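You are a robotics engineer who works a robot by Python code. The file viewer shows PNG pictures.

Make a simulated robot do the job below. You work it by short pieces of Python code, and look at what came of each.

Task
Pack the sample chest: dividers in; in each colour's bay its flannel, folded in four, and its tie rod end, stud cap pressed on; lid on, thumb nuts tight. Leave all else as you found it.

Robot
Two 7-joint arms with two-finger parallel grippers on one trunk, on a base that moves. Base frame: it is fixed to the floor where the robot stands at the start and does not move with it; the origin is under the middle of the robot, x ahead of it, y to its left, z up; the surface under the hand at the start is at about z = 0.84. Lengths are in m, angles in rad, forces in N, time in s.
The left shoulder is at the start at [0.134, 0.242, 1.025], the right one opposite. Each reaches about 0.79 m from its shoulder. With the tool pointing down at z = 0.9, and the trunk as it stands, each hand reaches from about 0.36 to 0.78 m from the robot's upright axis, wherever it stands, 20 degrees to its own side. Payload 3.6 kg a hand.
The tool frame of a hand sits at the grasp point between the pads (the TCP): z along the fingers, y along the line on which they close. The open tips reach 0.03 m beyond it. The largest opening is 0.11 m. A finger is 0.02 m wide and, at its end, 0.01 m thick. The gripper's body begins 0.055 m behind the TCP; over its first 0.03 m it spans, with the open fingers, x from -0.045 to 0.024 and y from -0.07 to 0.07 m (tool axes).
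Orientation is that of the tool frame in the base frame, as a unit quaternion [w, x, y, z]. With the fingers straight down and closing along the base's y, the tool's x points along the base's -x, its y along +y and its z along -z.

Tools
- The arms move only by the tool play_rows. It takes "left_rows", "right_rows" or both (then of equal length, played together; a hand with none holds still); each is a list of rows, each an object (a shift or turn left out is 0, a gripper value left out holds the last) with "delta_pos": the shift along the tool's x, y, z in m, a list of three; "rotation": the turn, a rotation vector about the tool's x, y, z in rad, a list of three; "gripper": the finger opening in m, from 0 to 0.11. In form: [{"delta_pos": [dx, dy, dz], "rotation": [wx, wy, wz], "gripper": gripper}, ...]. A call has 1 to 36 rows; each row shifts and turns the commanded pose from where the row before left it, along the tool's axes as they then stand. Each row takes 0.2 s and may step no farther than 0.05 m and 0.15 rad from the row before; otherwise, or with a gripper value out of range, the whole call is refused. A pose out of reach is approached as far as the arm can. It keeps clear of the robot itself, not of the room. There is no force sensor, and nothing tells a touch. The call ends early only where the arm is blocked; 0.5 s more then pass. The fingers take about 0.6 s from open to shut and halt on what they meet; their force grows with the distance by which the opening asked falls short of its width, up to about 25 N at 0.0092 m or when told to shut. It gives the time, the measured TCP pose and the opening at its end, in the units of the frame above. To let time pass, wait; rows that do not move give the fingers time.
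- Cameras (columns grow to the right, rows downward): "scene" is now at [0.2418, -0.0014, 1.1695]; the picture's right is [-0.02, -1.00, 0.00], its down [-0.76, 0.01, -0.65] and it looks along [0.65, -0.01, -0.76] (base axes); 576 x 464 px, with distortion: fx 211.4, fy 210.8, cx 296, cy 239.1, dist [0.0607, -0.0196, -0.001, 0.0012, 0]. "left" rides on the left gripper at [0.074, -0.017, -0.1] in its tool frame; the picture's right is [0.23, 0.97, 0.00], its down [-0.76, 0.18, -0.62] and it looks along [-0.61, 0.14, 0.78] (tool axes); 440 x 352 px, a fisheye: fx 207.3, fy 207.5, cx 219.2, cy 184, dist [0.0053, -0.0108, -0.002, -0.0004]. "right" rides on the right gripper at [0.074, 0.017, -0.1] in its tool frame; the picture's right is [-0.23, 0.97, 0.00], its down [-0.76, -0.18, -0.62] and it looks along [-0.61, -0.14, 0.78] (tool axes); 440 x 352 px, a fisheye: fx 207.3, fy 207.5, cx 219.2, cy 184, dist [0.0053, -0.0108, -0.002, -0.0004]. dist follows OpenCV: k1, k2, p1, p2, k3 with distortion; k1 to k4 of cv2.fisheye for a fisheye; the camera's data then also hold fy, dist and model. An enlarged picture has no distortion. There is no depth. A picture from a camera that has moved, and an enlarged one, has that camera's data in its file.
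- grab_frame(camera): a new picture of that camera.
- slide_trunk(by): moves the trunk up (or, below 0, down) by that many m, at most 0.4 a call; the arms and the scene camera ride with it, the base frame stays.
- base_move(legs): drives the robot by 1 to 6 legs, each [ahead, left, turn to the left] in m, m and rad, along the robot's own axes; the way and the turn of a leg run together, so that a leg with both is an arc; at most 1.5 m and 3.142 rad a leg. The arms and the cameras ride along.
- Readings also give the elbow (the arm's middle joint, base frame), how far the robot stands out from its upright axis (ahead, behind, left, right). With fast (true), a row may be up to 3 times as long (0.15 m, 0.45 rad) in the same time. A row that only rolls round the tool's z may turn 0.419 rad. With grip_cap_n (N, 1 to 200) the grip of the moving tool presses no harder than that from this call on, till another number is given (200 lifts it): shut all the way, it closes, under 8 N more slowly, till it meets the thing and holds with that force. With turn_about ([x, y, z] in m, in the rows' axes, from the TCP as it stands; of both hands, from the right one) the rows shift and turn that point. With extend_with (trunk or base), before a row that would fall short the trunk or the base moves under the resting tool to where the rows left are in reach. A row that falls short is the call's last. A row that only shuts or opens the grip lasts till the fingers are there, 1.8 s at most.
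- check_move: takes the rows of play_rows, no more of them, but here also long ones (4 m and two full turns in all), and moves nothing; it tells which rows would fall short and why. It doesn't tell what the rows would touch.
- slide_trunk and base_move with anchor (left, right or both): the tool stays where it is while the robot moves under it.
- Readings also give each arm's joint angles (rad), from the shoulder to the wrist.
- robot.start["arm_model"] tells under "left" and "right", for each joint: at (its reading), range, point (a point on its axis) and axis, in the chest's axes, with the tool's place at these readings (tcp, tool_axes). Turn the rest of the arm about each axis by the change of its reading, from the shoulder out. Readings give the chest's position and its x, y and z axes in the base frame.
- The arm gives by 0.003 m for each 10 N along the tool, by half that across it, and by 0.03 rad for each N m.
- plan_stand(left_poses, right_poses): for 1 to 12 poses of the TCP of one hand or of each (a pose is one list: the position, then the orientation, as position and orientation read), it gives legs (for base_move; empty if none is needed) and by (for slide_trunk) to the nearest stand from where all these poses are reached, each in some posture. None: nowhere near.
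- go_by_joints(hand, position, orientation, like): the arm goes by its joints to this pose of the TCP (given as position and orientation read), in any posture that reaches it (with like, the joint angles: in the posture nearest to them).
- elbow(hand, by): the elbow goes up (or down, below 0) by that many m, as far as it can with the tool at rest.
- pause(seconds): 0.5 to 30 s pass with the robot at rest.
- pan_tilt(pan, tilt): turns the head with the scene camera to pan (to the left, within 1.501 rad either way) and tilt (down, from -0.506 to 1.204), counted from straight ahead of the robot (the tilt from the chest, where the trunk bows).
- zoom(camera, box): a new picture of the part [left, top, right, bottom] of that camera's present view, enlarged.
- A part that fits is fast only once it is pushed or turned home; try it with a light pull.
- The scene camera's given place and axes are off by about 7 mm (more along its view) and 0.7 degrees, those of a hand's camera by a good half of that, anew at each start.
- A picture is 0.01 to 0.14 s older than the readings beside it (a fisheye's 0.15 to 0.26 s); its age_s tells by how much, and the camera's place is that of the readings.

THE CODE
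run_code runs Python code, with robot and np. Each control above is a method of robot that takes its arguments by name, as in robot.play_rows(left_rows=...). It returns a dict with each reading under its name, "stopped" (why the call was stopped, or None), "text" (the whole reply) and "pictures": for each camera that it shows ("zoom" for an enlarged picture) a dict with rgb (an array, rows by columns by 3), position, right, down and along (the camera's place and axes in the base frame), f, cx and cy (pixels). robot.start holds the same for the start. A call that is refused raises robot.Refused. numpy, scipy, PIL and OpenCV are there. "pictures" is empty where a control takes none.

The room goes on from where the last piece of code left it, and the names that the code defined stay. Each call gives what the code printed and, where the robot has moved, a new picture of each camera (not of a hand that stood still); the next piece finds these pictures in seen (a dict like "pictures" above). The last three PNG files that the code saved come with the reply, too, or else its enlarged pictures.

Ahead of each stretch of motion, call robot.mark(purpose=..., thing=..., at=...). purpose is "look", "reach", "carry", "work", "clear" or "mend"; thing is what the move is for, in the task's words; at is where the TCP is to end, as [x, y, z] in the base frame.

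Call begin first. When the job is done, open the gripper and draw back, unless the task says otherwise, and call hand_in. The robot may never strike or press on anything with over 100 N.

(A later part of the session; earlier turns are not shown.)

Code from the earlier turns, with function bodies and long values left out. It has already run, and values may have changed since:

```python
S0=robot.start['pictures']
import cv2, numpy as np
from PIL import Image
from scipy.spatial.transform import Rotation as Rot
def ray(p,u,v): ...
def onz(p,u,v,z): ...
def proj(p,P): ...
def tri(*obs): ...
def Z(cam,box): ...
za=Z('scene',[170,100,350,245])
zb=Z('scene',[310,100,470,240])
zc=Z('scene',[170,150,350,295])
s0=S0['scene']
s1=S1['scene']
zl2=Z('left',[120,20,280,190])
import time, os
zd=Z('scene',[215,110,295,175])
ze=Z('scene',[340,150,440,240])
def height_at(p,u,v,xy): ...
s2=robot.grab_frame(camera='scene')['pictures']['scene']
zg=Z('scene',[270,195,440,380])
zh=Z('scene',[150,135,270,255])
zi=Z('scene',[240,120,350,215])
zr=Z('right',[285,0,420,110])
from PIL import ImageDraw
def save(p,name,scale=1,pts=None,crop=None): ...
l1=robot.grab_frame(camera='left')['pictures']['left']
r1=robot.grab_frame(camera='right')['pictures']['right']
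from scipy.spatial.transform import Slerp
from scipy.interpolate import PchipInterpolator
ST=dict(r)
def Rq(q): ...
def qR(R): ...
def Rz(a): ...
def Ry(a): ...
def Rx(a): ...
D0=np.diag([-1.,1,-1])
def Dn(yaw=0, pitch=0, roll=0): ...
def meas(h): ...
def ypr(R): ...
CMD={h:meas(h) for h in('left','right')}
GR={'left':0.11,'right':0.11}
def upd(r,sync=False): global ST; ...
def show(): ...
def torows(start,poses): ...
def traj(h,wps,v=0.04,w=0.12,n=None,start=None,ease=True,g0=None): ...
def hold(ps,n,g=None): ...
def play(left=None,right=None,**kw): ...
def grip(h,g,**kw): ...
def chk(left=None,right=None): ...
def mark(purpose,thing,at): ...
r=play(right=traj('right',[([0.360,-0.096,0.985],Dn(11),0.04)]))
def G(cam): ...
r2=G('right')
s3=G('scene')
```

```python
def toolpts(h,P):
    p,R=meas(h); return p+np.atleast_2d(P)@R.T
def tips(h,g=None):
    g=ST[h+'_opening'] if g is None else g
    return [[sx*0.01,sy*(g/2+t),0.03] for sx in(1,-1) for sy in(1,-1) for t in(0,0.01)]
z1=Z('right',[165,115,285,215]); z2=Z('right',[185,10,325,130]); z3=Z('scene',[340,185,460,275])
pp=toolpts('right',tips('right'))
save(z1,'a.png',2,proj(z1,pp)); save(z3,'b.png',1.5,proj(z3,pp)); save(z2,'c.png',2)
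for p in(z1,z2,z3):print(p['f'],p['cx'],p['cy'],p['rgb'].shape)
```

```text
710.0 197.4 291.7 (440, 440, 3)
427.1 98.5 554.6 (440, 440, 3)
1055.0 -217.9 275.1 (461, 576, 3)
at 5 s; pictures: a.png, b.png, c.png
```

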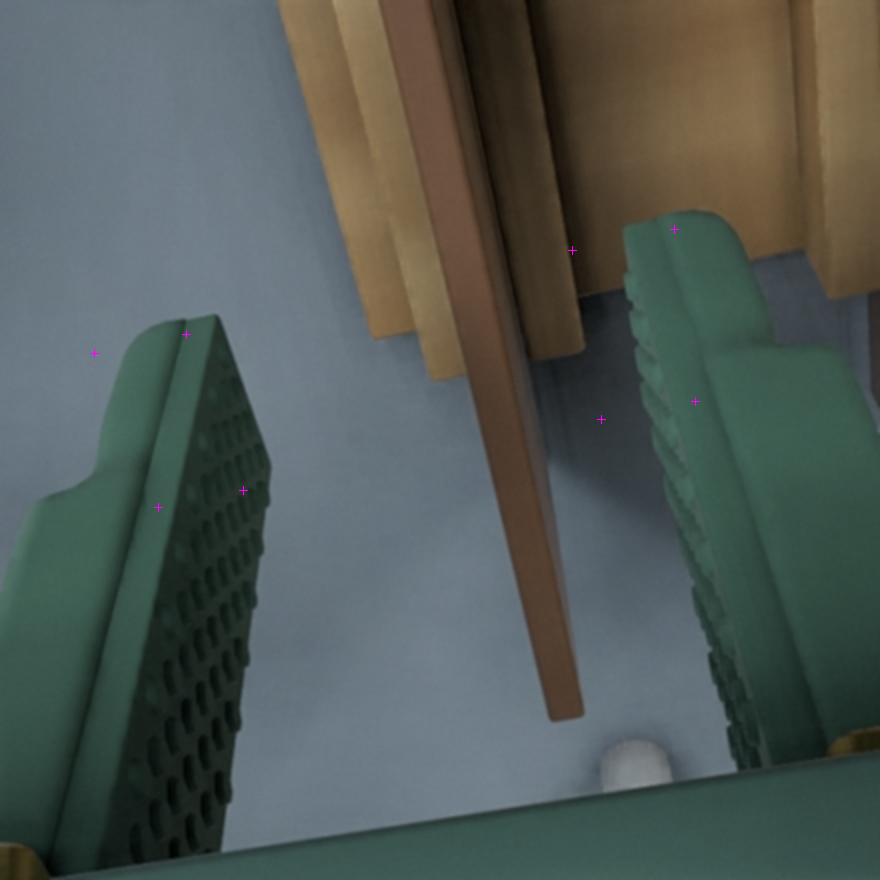

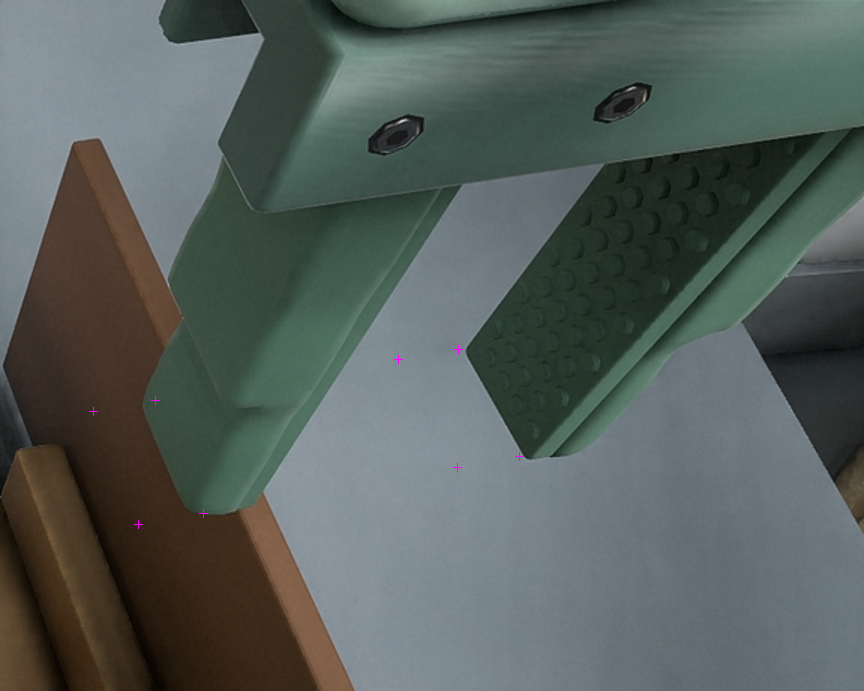

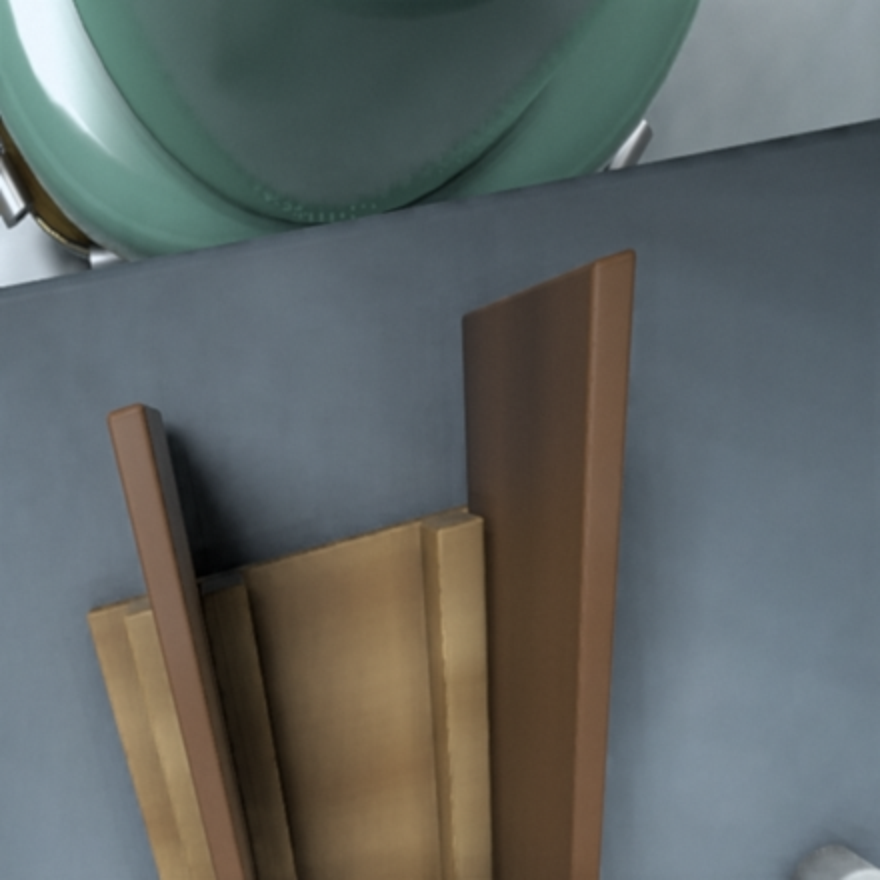

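```python
AM=robot.start['arm_model']
def chestT(st=None):
    st=st or ST; return np.array(st['chest position']),np.array(st['chest axes']).T
def fk(h,q,st=None,full=False):
    m=AM[h];R=np.eye(3);t=np.zeros(3);pts=[];axs=[]
    for i in range(7):
        a=np.array(m['axis'][i]);a/=np.linalg.norm(a);p=np.array(m['point'][i])
        pts.append(R@p+t);axs.append(R@a)
        Ri=Rot.from_rotvec(a*(q[i]-m['at'][i])).as_matrix()
        t=t+R@(p-Ri@p);R=R@Ri
    c,C=chestT(st)
    P=c+C@(R@np.array(m['tcp'])+t);RR=C@R@np.array(m['tool_axes']).T
    if full: return P,RR,c+np.array(pts)@C.T,np.array(axs)@C.T
    return P,RR
def jac(h,q,st=None):
    P,R,pts,axs=fk(h,q,st,True)
    return np.vstack([np.cross(axs,P-pts).T,axs.T])
for h in('left','right'):
    P,R=fk(h,ST[h+'_joint angles']);print(P,meas(h)[0],ypr(R),ypr(meas(h)[1]))
def tag(p,cam,st=None):
    p['cam']=cam;p['st']={k:v for k,v in (st or ST).items() if k not in('pictures','text','arm_model')};return p
def Z(cam,box): return tag(robot.zoom(camera=cam,box=[float(x) for x in box])['pictures']['zoom'],cam)
def G(cam): return tag(robot.grab_frame(camera=cam)['pictures'][cam],cam)
for p,c in((zg,'scene'),(zh,'scene'),(zi,'scene'),(zr,'right'),(zl2,'left'),(ze,'scene'),(zd,'scene'),(za,'scene'),(zb,'scene'),(zc,'scene'),(s2,'scene'),(s0,'scene'),(s1,'scene'),(l1,'left'),(r1,'right')): tag(p,c,robot.start)
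for p,c in((z1,'right'),(z2,'right'),(z3,'scene'),(r2,'right'),(s3,'scene')): tag(p,c)
z4=Z('left',[105,110,175,180]); z5=Z('left',[265,140,335,210]); z6=Z('scene',[40,60,200,140])
pp=toolpts('left',tips('left'))
save(z4,'a.png',2,proj(z4,pp)); save(z5,'b.png',2,proj(z5,pp)); save(z6,'c.png',2,proj(z6,pp))
```

```text
[0.5069 0.1982 1.0489] [0.5073 0.198  1.0486] [0.0074 0.3938 0.4459] [-0.001   0.3438  0.3438]
[ 0.3584 -0.0956  0.986 ] [ 0.3592 -0.0958  0.9853] [10.9767  0.3147 -0.0202] [11.022   0.2282 -0.022 ]
at 5 s; pictures: a.png, b.png, c.png
```

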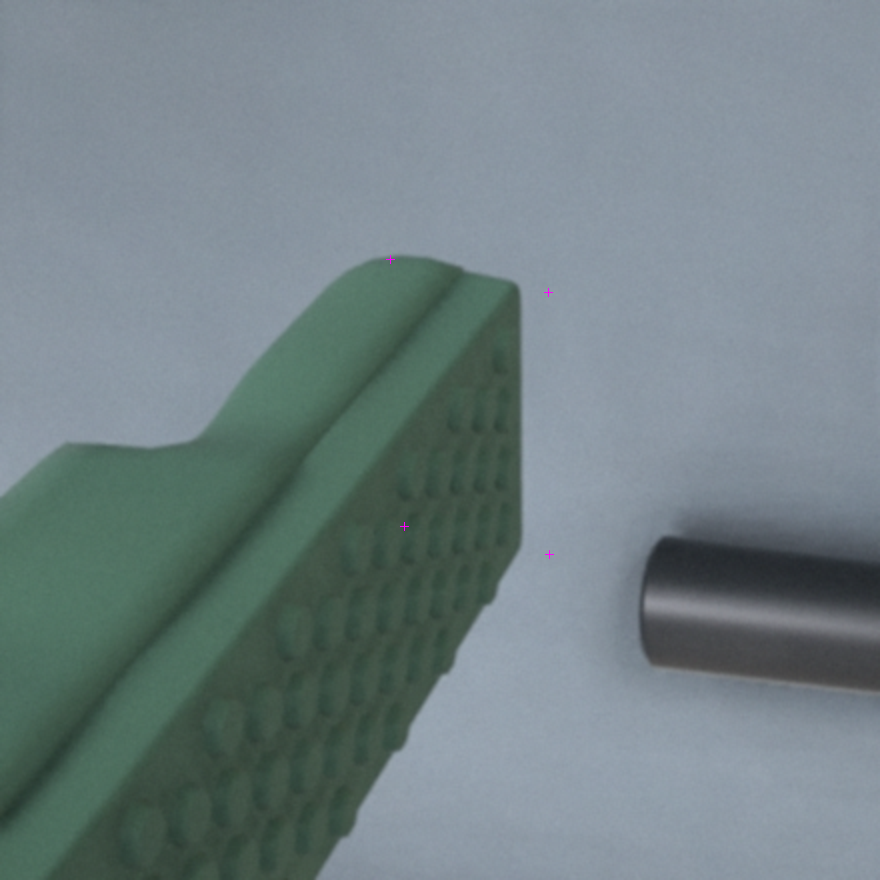

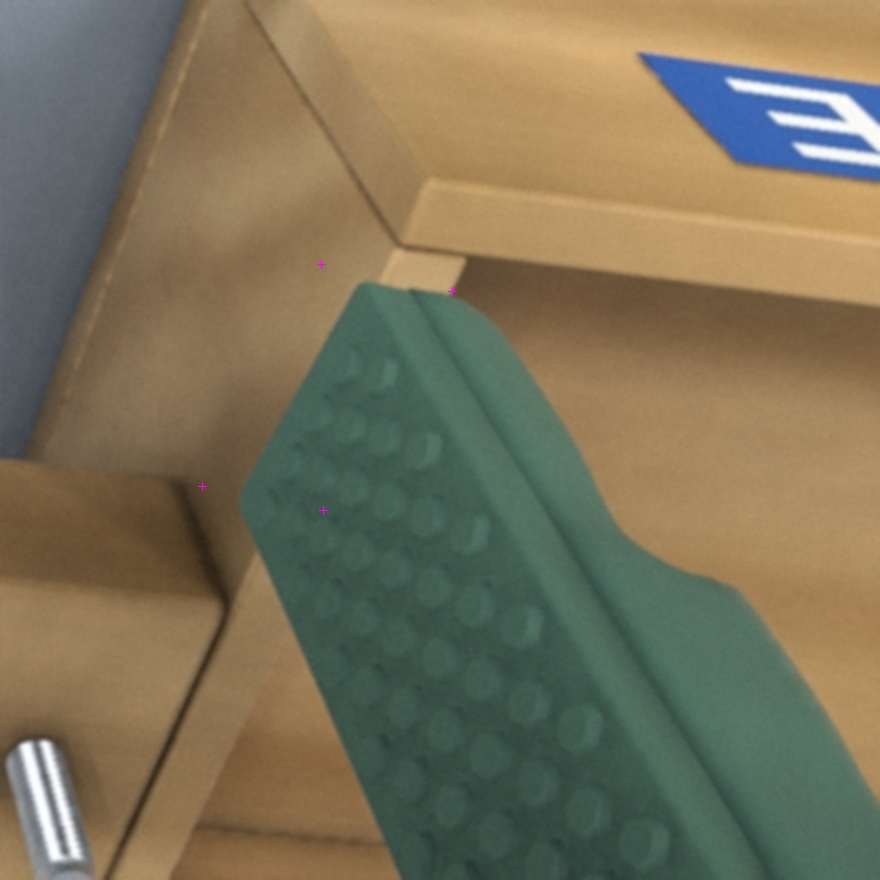

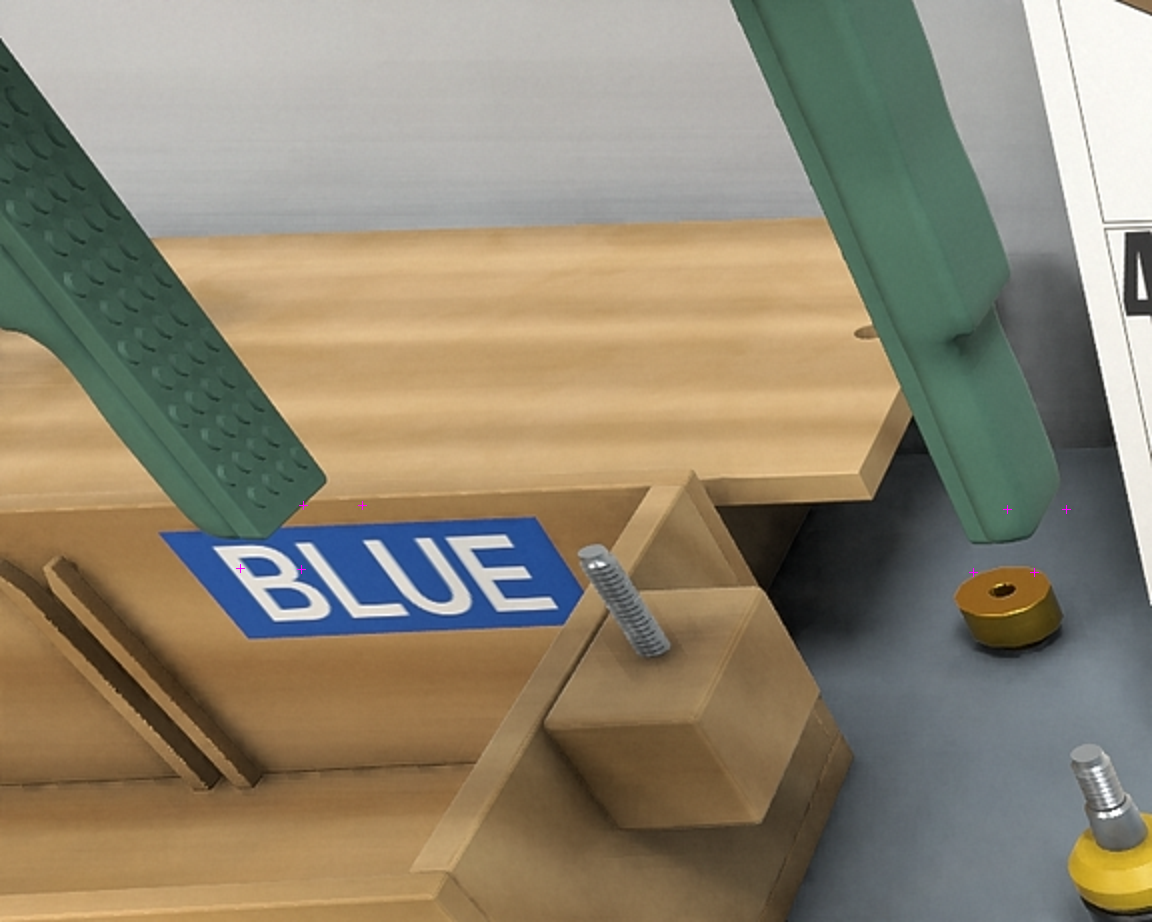

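```python
from scipy.optimize import least_squares
def camR(p):
    M=np.stack([p['right'],p['down'],p['along']],1);u,_,vt=np.linalg.svd(M);return u@vt
def stpose(st,h): return np.array(st[h+'_position']),Rq(np.array(st[h+'_orientation']))
NOM={}
def setnom(h,pics):
    ts=[];Rs=[]
    for p in pics:
        P,R=stpose(p['st'],h);ts.append(R.T@(p['position']-P));Rs.append(R.T@camR(p))
    NOM[h]=(np.mean(ts,0),Rot.from_matrix(np.array(Rs)).mean().as_matrix())
setnom('left',[z4,tag(S0['left'],'left',robot.start)]);setnom('right',[z1,tag(S0['right'],'right',robot.start)])
print(NOM)
M_=np.diag([1,-1,1.]);t_=(NOM['left'][0]+M_@NOM['right'][0])/2
R_=Rot.from_matrix([NOM['left'][1],M_@NOM['right'][1]@np.diag([-1,1,1.])]).mean().as_matrix()
NOM={'left':(t_,R_),'right':(M_@t_,M_@R_@np.diag([-1,1,1.]))}
CAL={'scene':np.zeros(6),'left':np.zeros(6),'right':np.zeros(6),'qleft':np.zeros(7),'qright':np.zeros(7),'fin':np.zeros(3)}
SIG={'scene':[.003,.003,.006,.007,.007,.007],'left':[.002,.002,.003,.004,.004,.004],'right':[.002,.002,.003,.004,.004,.004],'qleft':[.004]*7,'qright':[.004]*7,'fin':[.0005,.001,.0005]}
def rv(v): return cv2.Rodrigues(np.asarray(v,float))[0]
def getJ(st,h):
    if 'J'+h not in st: st['J'+h]=jac(h,st[h+'_joint angles'],st)
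    return st['J'+h]
def basecorr(st,P,R,C):
    k='b%d'%st.get('bid',0)
    if k in C:
        b=C[k];o=np.array([*st['robot x, y, heading'][:2],0]);Q=rv([0,0,b[2]])
        return o+Q@(P-o)+np.array([b[0],b[1],0]),Q@R
    return P,R
def truetool(st,h,C=None,p=None):
    C=C or CAL
    if p is not None and p['cam']==h:
        R=camR(p)@NOM[h][1].T;P=p['position']-R@NOM[h][0]
    else: P,R=stpose(st,h)
    d=getJ(st,h)@C['q'+h]
    k='e%s%.1f'%(h,st['t'])
    if k in C: d=d+C[k]
    return basecorr(st,P+d[:3],rv(d[3:])@R,C)
def truecam(p,C=None):
    C=C or CAL;c=p['cam']
    if c=='scene': P,R=basecorr(p['st'],np.array(p['position']),camR(p),C)
    else:
        Pt,Rt=truetool(p['st'],c,C,p);P=Pt+Rt@NOM[c][0];R=Rt@NOM[c][1]
    return P+R@C[c][:3],R@rv(C[c][3:])
def cor(p,C=None):
    P,R=truecam(p,C);q=dict(p);q.update(position=P,right=R[:,0],down=R[:,1],along=R[:,2]);return q
def camray(p,u,v):
    q=dict(p);q.update(position=np.zeros(3),right=np.array([1.,0,0]),down=np.array([0,1.,0]),along=np.array([0,0,1.]));return ray(q,u,v)[1]
OBS=[];PRI=[]
def ob(p,name,u,v,s=1,sig=1.0):
    u=(u+.5)/s-.5;v=(v+.5)/s-.5
    d=camray(p,u,v);e1=np.cross(d,[0,1,0]);e1/=np.linalg.norm(e1);e2=np.cross(d,e1)
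    OBS.append(dict(p=p,n=name,u=u,v=v,E=np.array([e1,e2]),sig=np.hypot(sig/p['f'],0.0006)))
def ptof(o,C):
    n=o['n'];st=o['p']['st']
    if isinstance(n,tuple):
        P,R=truetool(st,n[1],C,o['p'])
        if n[0]=='f': f=C['fin'];return P+R@np.array([n[2]*(.01+f[0]),n[3]*(st[n[1]+'_opening']/2+f[1]),.03+f[2]])
        return P+R@C[n]
    return C[n]
def solve(verbose=True):
    names=[]
    for o in OBS:
        n=o['n']
        if isinstance(n,tuple) and n[0]=='f': continue
        if n not in names: names.append(n)
    for n in names:
        if n not in CAL:
            os_=[o for o in OBS if o['n']==n]
            if isinstance(n,tuple): CAL[n]=np.array([0,0,.03])
            else: CAL[n]=onz(cor(os_[0]['p']),os_[0]['u'],os_[0]['v'],0.88)
    for o in OBS:
        st=o['p']['st'];hs=set([o['p']['cam']]+([o['n'][1]] if isinstance(o['n'],tuple) else []))-{'scene'}
        for h in hs:
            k='e%s%.1f'%(h,st['t'])
            if k not in CAL: CAL[k]=np.zeros(6);SIG[k]=[.0004]*3+[.001]*3
        b=st.get('bid',0)
        if b and 'b%d'%b not in CAL: CAL['b%d'%b]=np.zeros(3);SIG['b%d'%b]=BSIG
    keys=list(SIG)+names;sz=[len(CAL[k]) for k in keys];ix=np.r_[0,np.cumsum(sz)]
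    def un(x): return {**CAL,**{k:x[ix[i]:ix[i+1]] for i,k in enumerate(keys)}}
    x0=np.concatenate([CAL[k] for k in keys])
    def res(x):
        C=un(x);out=[];cc={}
        for o in OBS:
            if id(o['p']) not in cc: cc[id(o['p'])]=truecam(o['p'],C)
            P,R=cc[id(o['p'])];d=R.T@(ptof(o,C)-P);out.append(o['E']@d/np.linalg.norm(d)/o['sig'])
        for k in SIG: out.append(C[k]/np.array(SIG[k]))
        for f in PRI: out.append(np.atleast_1d(f(C)))
        out.append((x-x0)/1.0)
        return np.concatenate(out)
    s=least_squares(res,x0,x_scale=1e-3,method='lm',max_nfev=12*(len(x0)+1),xtol=1e-6,ftol=1e-5)
    CAL.update(un(s.x));cov=np.linalg.inv(s.jac.T@s.jac);sd=np.sqrt(np.diag(cov))
    rr=np.linalg.norm(s.fun[:2*len(OBS)].reshape(-1,2),axis=1)
    print('chi2',round(2*s.cost,1),'nobs',len(OBS),'bad',[(i,OBS[i]['n'],round(rr[i],1)) for i in np.where(rr>2.5)[0]])
    global SD
    SD={k:sd[ix[i]:ix[i+1]] for i,k in enumerate(keys)}
    if verbose:
        for k in keys:
            if isinstance(k,str) and k[0]=='e' and k[1:5] in('left','righ'): continue
            if verbose is True or k in verbose: print(k,CAL[k],'+-',SD[k])
BSIG=[.005,.005,.005]
ob(z1,('f','right',1,-1),218,314,2);ob(z1,('f','right',-1,-1),272,466,2);ob(z1,('f','right',1,1),623,228,2)
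ob(z3,('f','right',1,-1),526,460,1.5);ob(z3,('f','right',-1,-1),465,352,1.5)
ob(z4,('f','left',1,-1),520,283,2);ob(z4,('f','left',-1,-1),522,547,2);ob(z5,('f','left',1,1),364,281,2);ob(z5,('f','left',-1,1),238,497,2)
ob(z6,('f','left',1,1),268,540,2);ob(z6,('f','left',-1,1),328,481,2);ob(z6,('f','left',1,-1),972,544,2)
ob(z1,'d2far',568,719,2);ob(z3,'d2far',88,140,1.5);ob(zr,'d2far',135,377);ob(zg,'d2far',282.5,19.5)
ob(z2,'d2near',126,409,2);ob(zg,'d2near',419,321)
ob(z2,'d1near',614,256,2);ob(zg,'d1near',253.5,357)
ob(zg,'d1far',163,37.5);ob(zr,'d1far',245,331)
ob(zh,'nut1',273.5,191);ob(zr,'nut1',313,414,sig=2);ob(zl2,'nut1',236,314.5)
ob(zh,'rstud',150,208);ob(zl2,'rstud',285,258,sig=2)
ob(ze,'cnr',117,273);ob(z5,'cnr',402,245,2)
ob(z6,'cfr',693,470,2);ob(ze,'cfr',354,135)
ob(z6,'studR',594,551,2);ob(ze,'studR',301,163)
ob(z6,'nut2',1002,589,2);ob(ze,'nut2',444,246)
PRI.append(lambda C:(C['d2far'][2]-C['d2near'][2])/.0003)
PRI.append(lambda C:(C['d1far'][2]-C['d1near'][2])/.0003)
PRI.append(lambda C:(C['d1far'][2]-C['d2near'][2])/.0003)
t0=time.time();solve();print(time.time()-t0)
print(truetool(z1['st'],'right',p=z1)[0],meas('right')[0])
```

```text
{'left': (array([ 0.0734, -0.0174, -0.0996]), array([[ 0.2254, -0.7617, -0.6075],
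       [ 0.9743,  0.176 ,  0.1407],
       [-0.0002, -0.6235,  0.7818]])), 'right': (array([ 0.074 ,  0.0171, -0.0999]), array([[-0.2289, -0.7612, -0.6068],
       [ 0.9735, -0.1785, -0.1433],
       [ 0.0008, -0.6235,  0.7818]]))}
chi2 26.5 nobs 35 bad []
scene [-0.0046  0.0014  0.0087  0.0016  0.0044 -0.0035] +- [0.0013 0.0013 0.0011 0.0044 0.0027 0.0021]
left [-0.0013 -0.0006  0.0043  0.0003  0.0021 -0.0029] +- [0.0006 0.0006 0.0007 0.0036 0.0034 0.0016]
right [-0.004   0.0022 -0.0004 -0.0014 -0.002  -0.    ] +- [0.0005 0.0006 0.0012 0.0035 0.0034 0.003 ]
qleft [-0.0039  0.003  -0.0042  0.0004  0.001   0.0004  0.0016] +- [0.0033 0.0033 0.0033 0.0035 0.0038 0.0032 0.0037]
qright [0.002  0.0028 0.0012 0.0004 0.0014 0.0019 0.0003] +- [0.0034 0.0032 0.0034 0.003  0.0031 0.0034 0.0035]
fin [-0.0003  0.0009 -0.0001] +- [0.0001 0.0002 0.0005]
d2far [ 0.4464 -0.0771  0.9222] +- [0.0014 0.0009 0.0016]
d2near [ 0.2822 -0.1088  0.9222] +- [0.0008 0.0009 0.0016]
d1near [ 0.2688 -0.0401  0.9221] +- [0.0008 0.001  0.0016]
d1far [ 0.4326 -0.0079  0.9221] +- [0.0015 0.001  0.0016]
nut1 [0.5554 0.1782 0.8524] +- [0.0024 0.0016 0.0024]
rstud [0.4947 0.2012 0.8991] +- [0.0021 0.0018 0.0022]
cnr [0.5413 0.3179 0.9152] +- [0.0021 0.0021 0.0024]
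cfr [0.7037 0.3209 0.9294] +- [0.0078 0.0045 0.004 ]
studR [0.6156 0.295  0.9531] +- [0.0058 0.0037 0.0033]
nut2 [0.7763 0.2883 0.8581] +- [0.01   0.0046 0.0053]
0.4931507110595703
[ 0.3588 -0.0971  0.9863] [ 0.3592 -0.0958  0.9853]
at 5 s; pictures: none, as the robot has not moved
```

```python
def off(h):
    P,R=truetool(ST,h);p,r_=meas(h);return P-p,R@r_.T
def told(h,P,R):
    dp,dR=off(h);return np.array(P,float)-dp,dR.T@R
def upd(r,sync=False):
    global ST
    ST={**{k:v for k,v in ST.items() if k not in('Jleft','Jright')},**{k:v for k,v in r.items() if k not in('pictures',)}}
    if sync:
        for h in CMD: CMD[h]=meas(h)
ST.pop('Jleft',0);ST.pop('Jright',0)
c2=(CAL['d2far']+CAL['d2near'])/2
P,R=told('right',[c2[0],c2[1],0.918],Dn(10.9));print(P,ypr(R))
mark('reach','divider',P)
t=traj('right',[(P+[0,0,0.03],R,0.03),(P,R,0.03)],v=0.03)
r=play(right=t+hold(t,1))
r=grip('right',0.0);show()
```

```text
[ 0.3645 -0.092   0.9171] [11.0713 -0.0263  0.0076]
left [0.5078 0.1981 1.0481] ypr [-0.   0.3  0.3] open 0.11 cmd-meas [-0.0004 -0.0001  0.0005] q [2.515, 0.719, -1.703, 1.744, 2.848, -2.206, 1.82]
right [ 0.3635 -0.092   0.9175] ypr [11.  -0.1 -0.1] open 0.0053 cmd-meas [ 0.001  -0.     -0.0004] q [2.115, 0.539, -1.449, 2.347, -1.911, 1.96, -2.149]
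t 7.4 base [0.0047, -0.0039, -0.001] trunk [-0.145, 0.618] stopped None
at 7 s; pictures: scene, right
```

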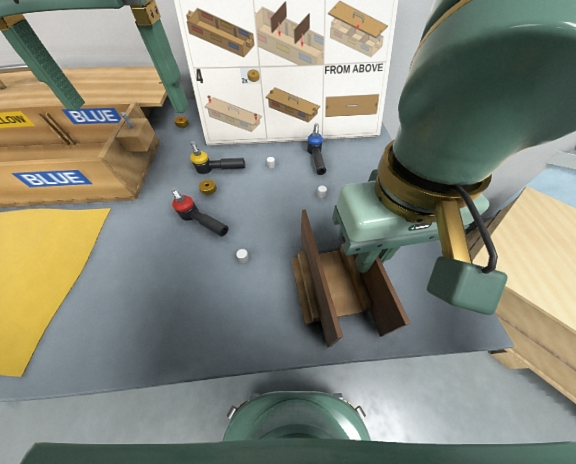

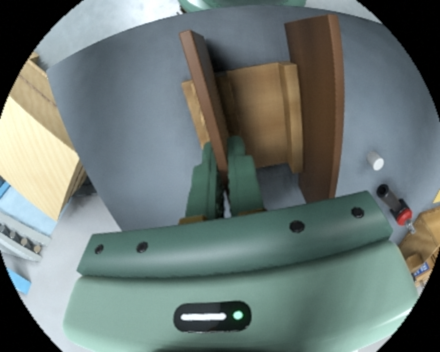

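```python
z7=Z('right',[165,10,255,70]); z8=Z('right',[270,5,360,65])
p0=CMD['right'][0]
mark('carry','divider',[0.47,-0.22,1.04])
tr=traj('right',[(p0+[0,0,0.045],None),(p0+[0.02,-0.03,0.095],Dn(9)),([0.47,-0.22,1.04],Dn(5.5))])
c1=(CAL['d1far']+CAL['d1near'])/2
tl=traj('left',[([0.40,0.08,1.03],Dn(7),0.07),([c1[0]+0.002,c1[1]-0.002,0.975],Dn(11),0.035)])
tl=[(CMD['left'][0],CMD['left'][1],None)]*3+tl
print(len(tr),len(tl))
r=play(left=tl,right=tr);show()
z9=Z('left',[165,115,285,215]); z10=Z('left',[190,10,290,110]); z11=Z('scene',[260,190,370,280])
save(z7,'a.png',1.5);save(z8,'b.png',1.5);save(z9,'c.png',2,proj(cor(z9),[CAL['d1far']]))
```

```text
7 12
left [ 0.3526 -0.0264  0.9744] ypr [10.9  0.   0.1] open 0.0347 cmd-meas [0.0001 0.0004 0.0006] q [2.611, 0.136, -1.693, 2.004, 2.679, -1.538, 2.368]
right [ 0.469  -0.2198  1.0404] ypr [ 5.6  0.1 -0.2] open 0.0053 cmd-meas [ 0.001  -0.0002 -0.0004] q [2.477, 0.85, -1.606, 1.918, -1.899, 2.283, -2.946]
t 10.9 base [0.0047, -0.0039, -0.001] trunk [-0.145, 0.618] stopped None
at 11 s; pictures: scene, right, left, a.png, b.png, c.png
```

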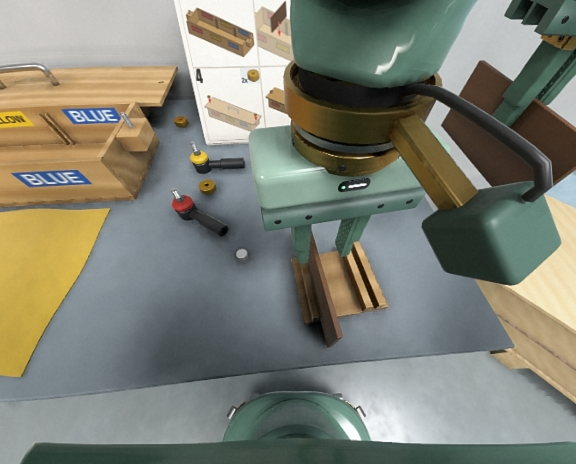

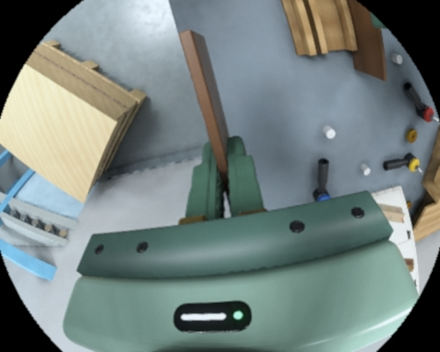

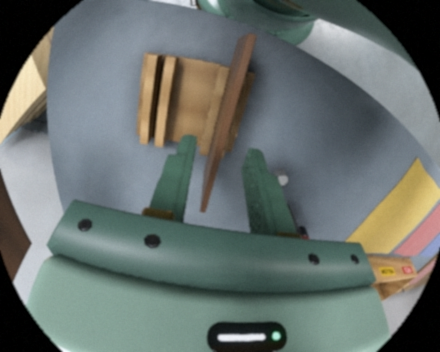

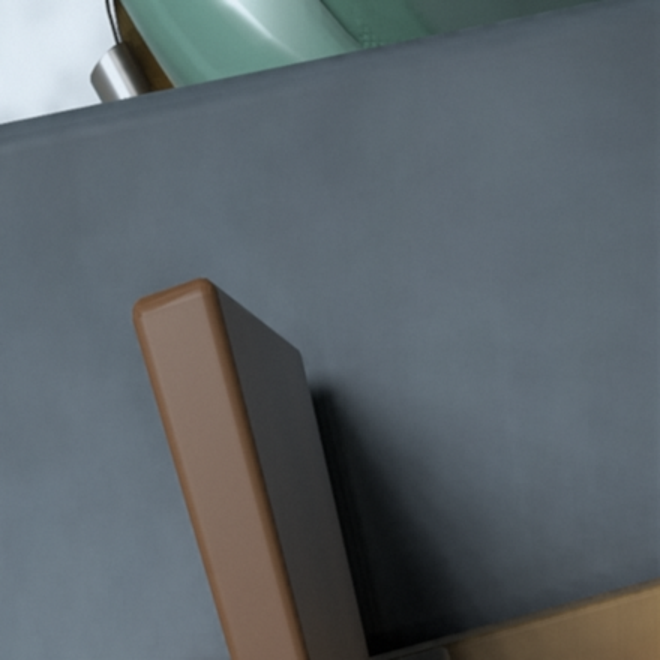

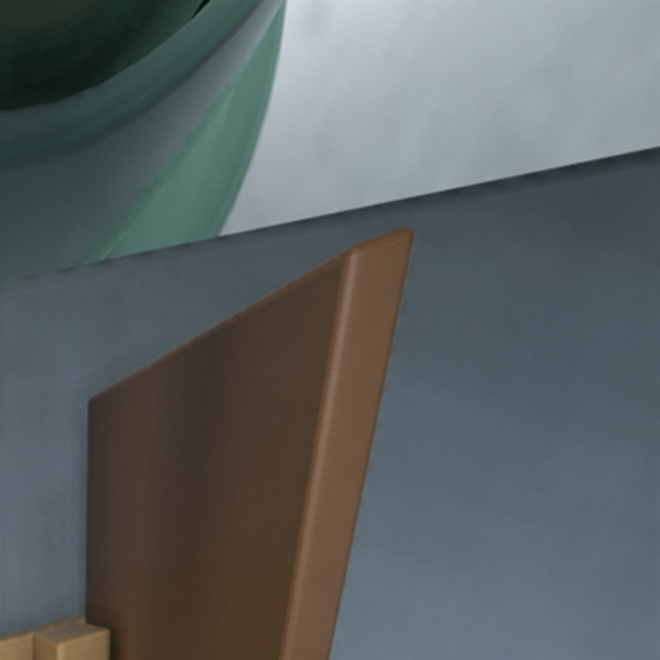

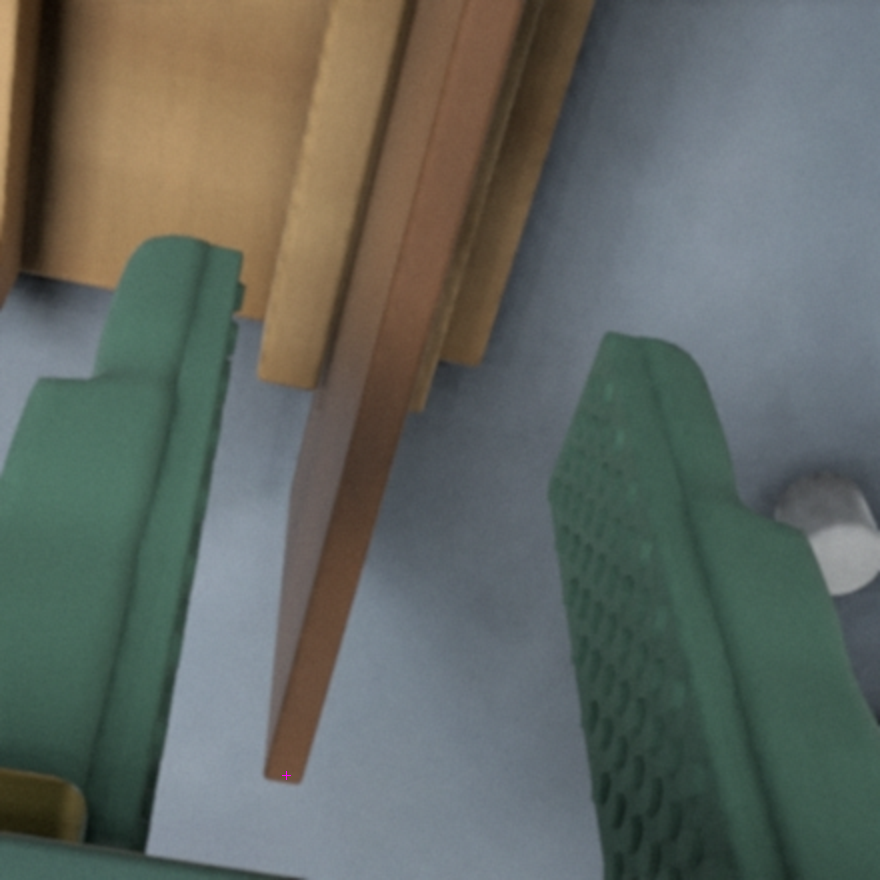

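```python
ob(z7,('h','right','dnt'),171,289,1.5,sig=1.5);ob(z8,'d1near',383,239,1.5,sig=1.5)
ob(z9,'d1far',283,781,2);ob(z9,('f','left',1,-1),243,252,2);ob(z9,('f','left',1,1),607,331,2);ob(z9,('f','left',-1,1),548,488,2)
z12=Z('scene',[430,45,576,215])
save(z10,'a.png',2,proj(cor(z10),[CAL['d1near']]));save(z11,'b.png',1.5,proj(cor(z11),toolpts('left',tips('left'))+off('left')[0]));save(z12,'c.png',1.5)
```

```text
at 11 s; pictures: a.png, b.png, c.png
```

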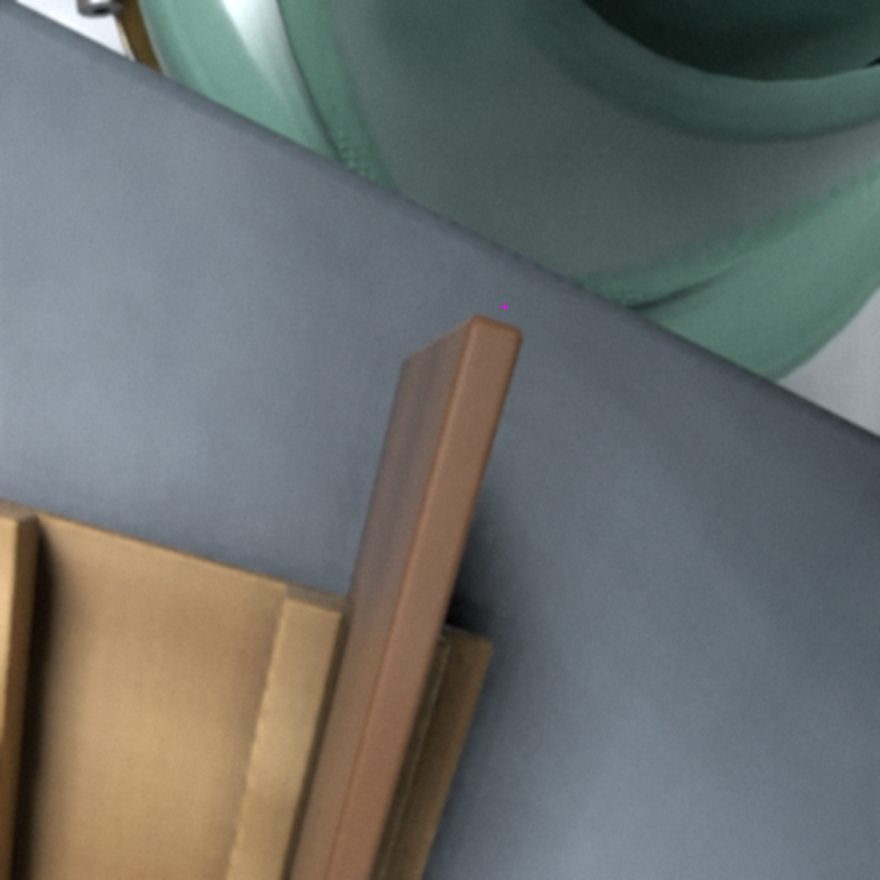

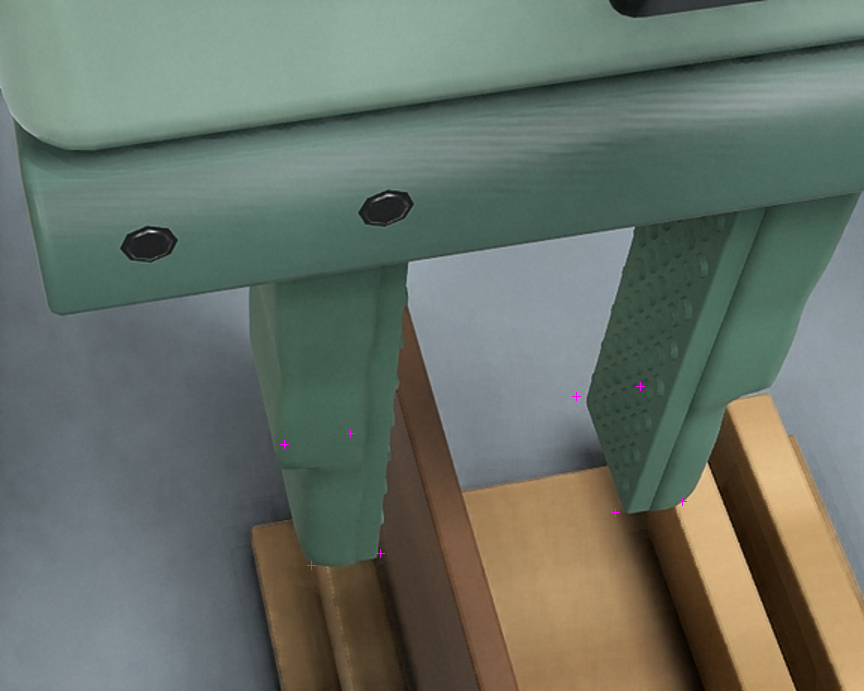

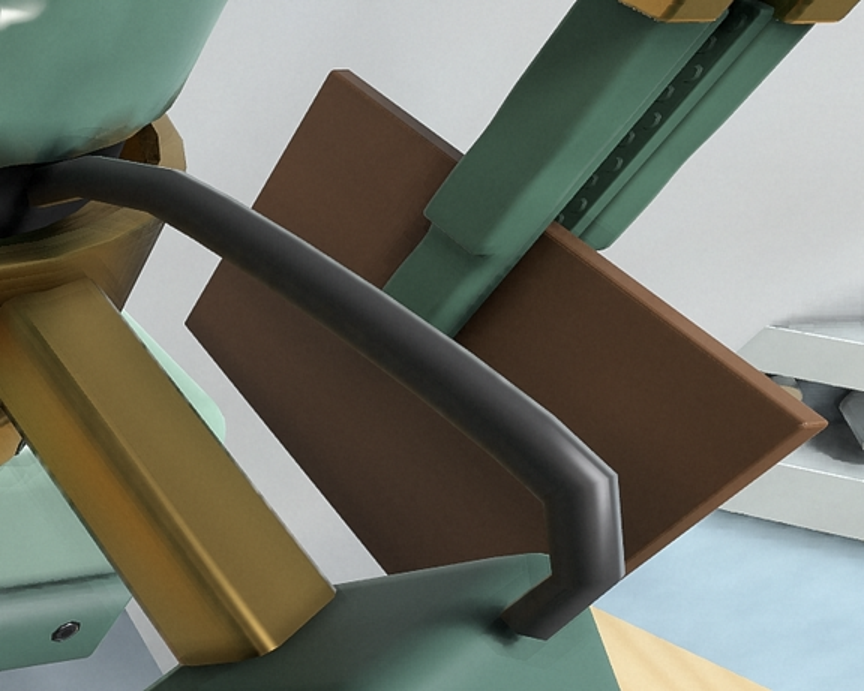

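```python
ob(z10,'d1near',498,321,2)
ob(z11,('f','left',1,1),377,557,1.5);ob(z11,('f','left',1,-1),626,514,1.5);ob(z11,('f','left',-1,-1),587,403,1.5)
ob(z12,('h','right','dnt'),817,425,1.5,sig=1.5);ob(z12,('h','right','dft'),341,69,1.5,sig=1.5)
CAL[('h','right','dnt')]=np.array([.083,0,-.004]);CAL[('h','right','dft')]=np.array([-.083,0,-.004])
PRI.append(lambda C:np.r_[C[('h','right','dnt')][1]/.0004,C[('h','right','dft')][1]/.0004,(np.linalg.norm(C[('h','right','dnt')]-C[('h','right','dft')])-np.linalg.norm(C['d2far']-C['d2near']))/.0003,(np.linalg.norm(C['d1far']-C['d1near'])-np.linalg.norm(C['d2far']-C['d2near']))/.0003])
solve()
c1=(CAL['d1far']+CAL['d1near'])/2;d=CAL['d1far']-CAL['d1near'];yaw=np.degrees(np.arctan2(d[1],d[0]));print(c1,yaw,np.linalg.norm(d),off('left')[0])
P,R=told('left',[c1[0],c1[1],c1[2]-0.004],Dn(yaw));print(P,ypr(R))
mark('reach','divider',P)
t=traj('left',[(P+[0,0,0.03],R,0.03),(P,R,0.03)],v=0.03)
r=play(left=t+hold(t,1))
r=grip('left',0.0);show()
```

```text
chi2 29.9 nobs 47 bad []
scene [-0.005   0.0013  0.0088  0.0014  0.0052 -0.003 ] +- [0.0009 0.001  0.001  0.0038 0.0019 0.0015]
left [-0.0013 -0.0005  0.0043  0.001   0.0028 -0.0029] +- [0.0005 0.0006 0.0005 0.0033 0.0029 0.0015]
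right [-0.0041  0.0022 -0.0006 -0.0016 -0.0019 -0.0002] +- [0.0005 0.0006 0.0009 0.0033 0.0029 0.0029]
qleft [-0.0045  0.0027 -0.0024  0.001   0.0021  0.0001  0.001 ] +- [0.0031 0.0027 0.0025 0.0026 0.0033 0.003  0.0032]
qright [0.0014 0.003  0.0002 0.0002 0.0006 0.0015 0.0008] +- [0.0033 0.003  0.0032 0.0027 0.0029 0.0033 0.0032]
fin [-0.0003  0.0009 -0.0001] +- [0.0001 0.0001 0.0005]
d2far [ 0.4468 -0.0772  0.9216] +- [0.0011 0.0008 0.0013]
d2near [ 0.2823 -0.1089  0.9216] +- [0.0007 0.0008 0.0012]
d1near [ 0.269  -0.04    0.9215] +- [0.0007 0.0008 0.0012]
d1far [ 0.4334 -0.0081  0.9215] +- [0.0011 0.0009 0.0012]
nut1 [0.5545 0.1776 0.8532] +- [0.002  0.0012 0.0022]
rstud [0.4941 0.2007 0.8998] +- [0.0018 0.0014 0.0021]
cnr [0.541  0.3174 0.9154] +- [0.0017 0.0017 0.0022]
cfr [0.7044 0.3211 0.9289] +- [0.0074 0.0043 0.0038]
studR [0.6162 0.2953 0.9527] +- [0.0054 0.0035 0.0031]
nut2 [0.7769 0.2882 0.8578] +- [0.0098 0.0044 0.0052]
('h', 'right', 'dnt') [ 0.0833  0.0001 -0.0055] +- [0.0005 0.0003 0.0013]
('h', 'right', 'dft') [-0.0842 -0.     -0.0057] +- [0.0009 0.0004 0.0017]
[ 0.3512 -0.0241  0.9215] 10.995595981040283 0.16748483418636043 [ 0.      0.0009 -0.0012]
[ 0.3512 -0.025   0.9187] [10.7391  0.3905 -0.1275]
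left [ 0.3514 -0.0249  0.9186] ypr [10.9  0.3 -0. ] open 0.0053 cmd-meas [-0.0002 -0.0001  0.0001] q [2.508, 0.106, -1.759, 2.087, 2.475, -1.422, 2.424]
right [ 0.469  -0.2197  1.0404] ypr [ 5.6  0.1 -0.2] open 0.0053 cmd-meas [ 0.001  -0.0003 -0.0004] q [2.475, 0.85, -1.606, 1.918, -1.899, 2.281, -2.946]
t 12.7 base [0.0047, -0.0039, -0.001] trunk [-0.145, 0.618] stopped None
at 13 s; pictures: scene, left
```

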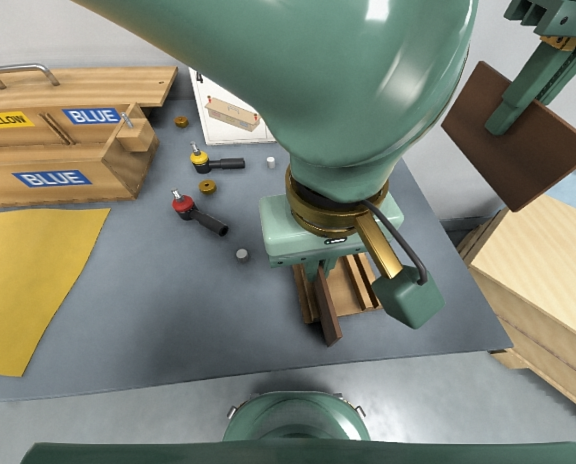

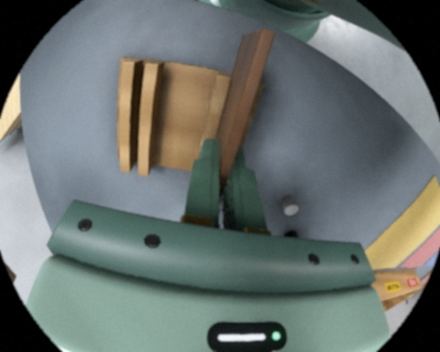

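```python
z13=Z('left',[215,10,305,70])
p0=CMD['left'][0]
mark('carry','divider',[0.47,0.17,1.04])
tl=traj('left',[(p0+[0,0,0.045],None),(p0+[0.03,0.04,0.095],Dn(8)),([0.47,0.17,1.04],Dn(0))])
r=play(left=tl);show()
print(onz(cor(zc),85,408,0.0), onz(cor(zc),40,340,0.0))
z14=Z('scene',[0,0,190,200]);z15=Z('scene',[430,45,576,215])
save(z13,'a.png',1.5);save(z14,'b.png',1.5);save(z15,'c.png',1.5)
```

```text
left [0.4699 0.1705 1.0398] ypr [ 0.1 -0.1  0.2] open 0.0053 cmd-meas [ 0.0001 -0.0005  0.0002] q [2.578, 0.707, -1.735, 1.888, 2.852, -2.08, 1.88]
right [ 0.4691 -0.2198  1.0402] ypr [ 5.6  0.1 -0.2] open 0.0053 cmd-meas [ 0.0009 -0.0002 -0.0002] q [2.477, 0.85, -1.606, 1.918, -1.899, 2.283, -2.946]
t 15.0 base [0.0047, -0.0039, -0.001] trunk [-0.145, 0.618] stopped None
[0.1798 1.1638 0.    ] [0.1548 1.4184 0.    ]
at 15 s; pictures: scene, left, a.png, b.png, c.png
```

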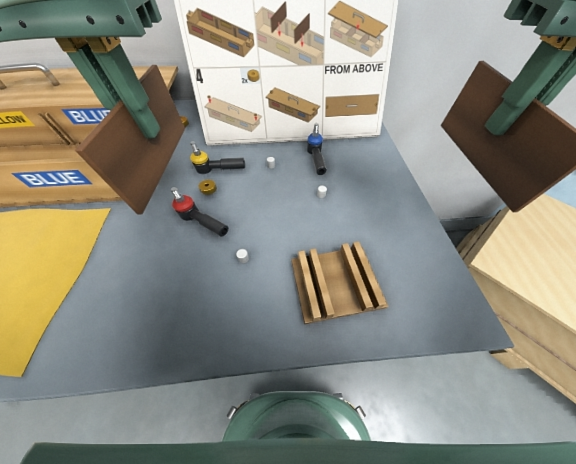

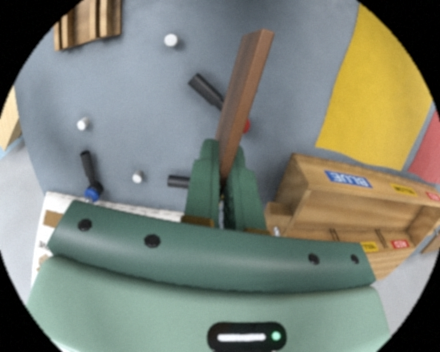

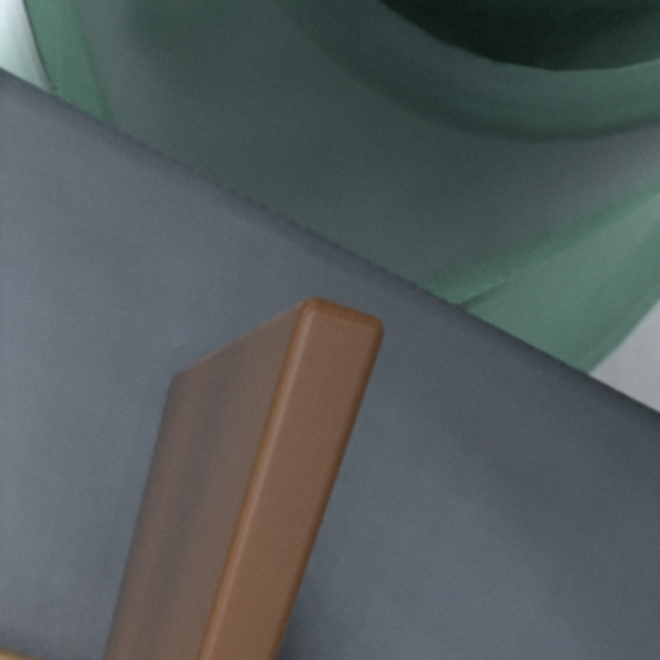

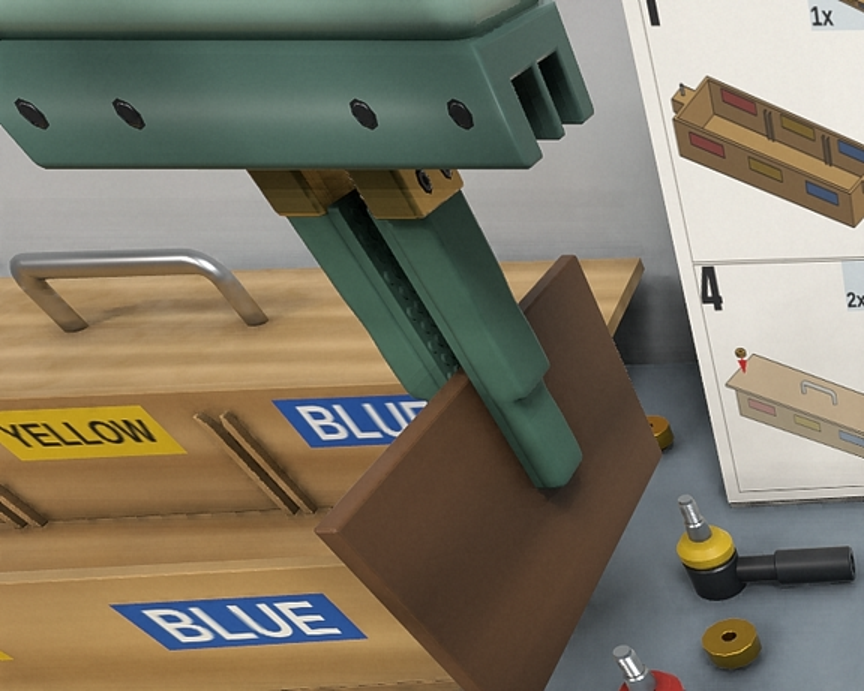

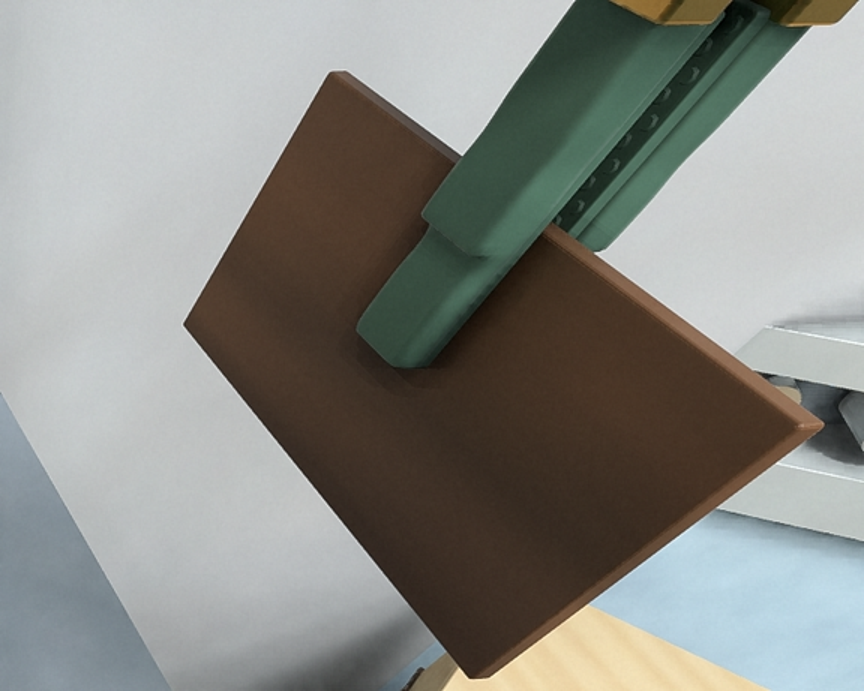

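```python
HL=lambda n:('h','left',n);HR=lambda n:('h','right',n)
ob(z13,HL('dnt'),347,306,1.5,sig=1.5);ob(z14,HL('dnt'),323,533,1.5,sig=1.5);ob(z14,HL('dft'),567,255,1.5,sig=1.5)
CAL[HL('dnt')]=np.array([.083,0,-.004]);CAL[HL('dft')]=np.array([-.083,0,-.004])
PRI.append(lambda C:np.r_[C[HL('dnt')][1]/.0004,C[HL('dft')][1]/.0004,(np.linalg.norm(C[HL('dnt')]-C[HL('dft')])-np.linalg.norm(C['d2far']-C['d2near']))/.0003])
ob(z15,HR('dnt'),812,428,1.5,sig=1.5);ob(z15,HR('dft'),338,71,1.5,sig=1.5);ob(z15,HR('dnb'),480,679,1.5,sig=1.5)
CAL[HR('dnb')]=np.array([.083,0,.07])
PRI.append(lambda C:np.r_[C[HR('dnb')][1]/.0005])
solve([HL('dnt'),HL('dft'),HR('dnt'),HR('dft'),HR('dnb')])
def drive(x,y,hd):
    x0,y0,h0=ST['robot x, y, heading'];t=hd-h0;a=h0+t/2
    d=np.array([x-x0,y-y0]);b=np.array([[np.cos(a),np.sin(a)],[-np.sin(a),np.cos(a)]])@d/np.sinc(t/2/np.pi)
    return [float(b[0]),float(b[1]),float(t)]
def base(x,y,hd,**kw):
    r=robot.base_move(legs=[drive(x,y,hd)],**kw);upd(r,True);ST['bid']=ST.get('bid',0)+1;return r
mark('carry','dividers',[0.375,0.735,1.04])
r=base(-0.075,0.52,0.096);print(r['text'])
```

```text
chi2 31.1 nobs 53 bad []
('h', 'right', 'dnt') [ 0.0833  0.     -0.0052] +- [0.0005 0.0003 0.0012]
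('h', 'right', 'dft') [-0.0841 -0.     -0.0054] +- [0.0008 0.0004 0.0015]
('h', 'left', 'dnt') [ 0.0834  0.0001 -0.0046] +- [0.0003 0.0003 0.0012]
('h', 'left', 'dft') [-0.084   0.     -0.0044] +- [0.0009 0.0004 0.0015]
('h', 'right', 'dnb') [0.0827 0.     0.0704] +- [0.0012 0.0005 0.0015]
t: 18.6
left_position: [0.3592, 0.756, 1.0397]
left_orientation: [-0.001, -0.063, 0.998, 0.002]
left_opening: 0.0053
left_joint angles: [2.578, 0.705, -1.735, 1.887, 2.852, -2.082, 1.881]
left_elbow: [0.196, 0.989, 1.182]
right_position: [0.4062, 0.369, 1.0406]
right_orientation: [0.001, -0.11, 0.994, -0.002]
right_opening: 0.0053
right_joint angles: [2.477, 0.85, -1.604, 1.918, -1.897, 2.283, -2.946]
right_elbow: [0.2922, 0.1158, 1.1491]
trunk travel left (down, up): [-0.144, 0.619]
robot x, y, heading: [-0.0863, 0.5297, 0.123]
stands out: [0.52, 0.27, 0.49, 0.52]
chest position: [0.029, 0.5437, 1.031]
chest axes: [[0.9401, 0.1157, -0.3207], [-0.1223, 0.9925, -0.0003], [0.3183, 0.0395, 0.9472]]
head pan, tilt: [-0.002, 1.0]
at 19 s; pictures: scene, right, left
```

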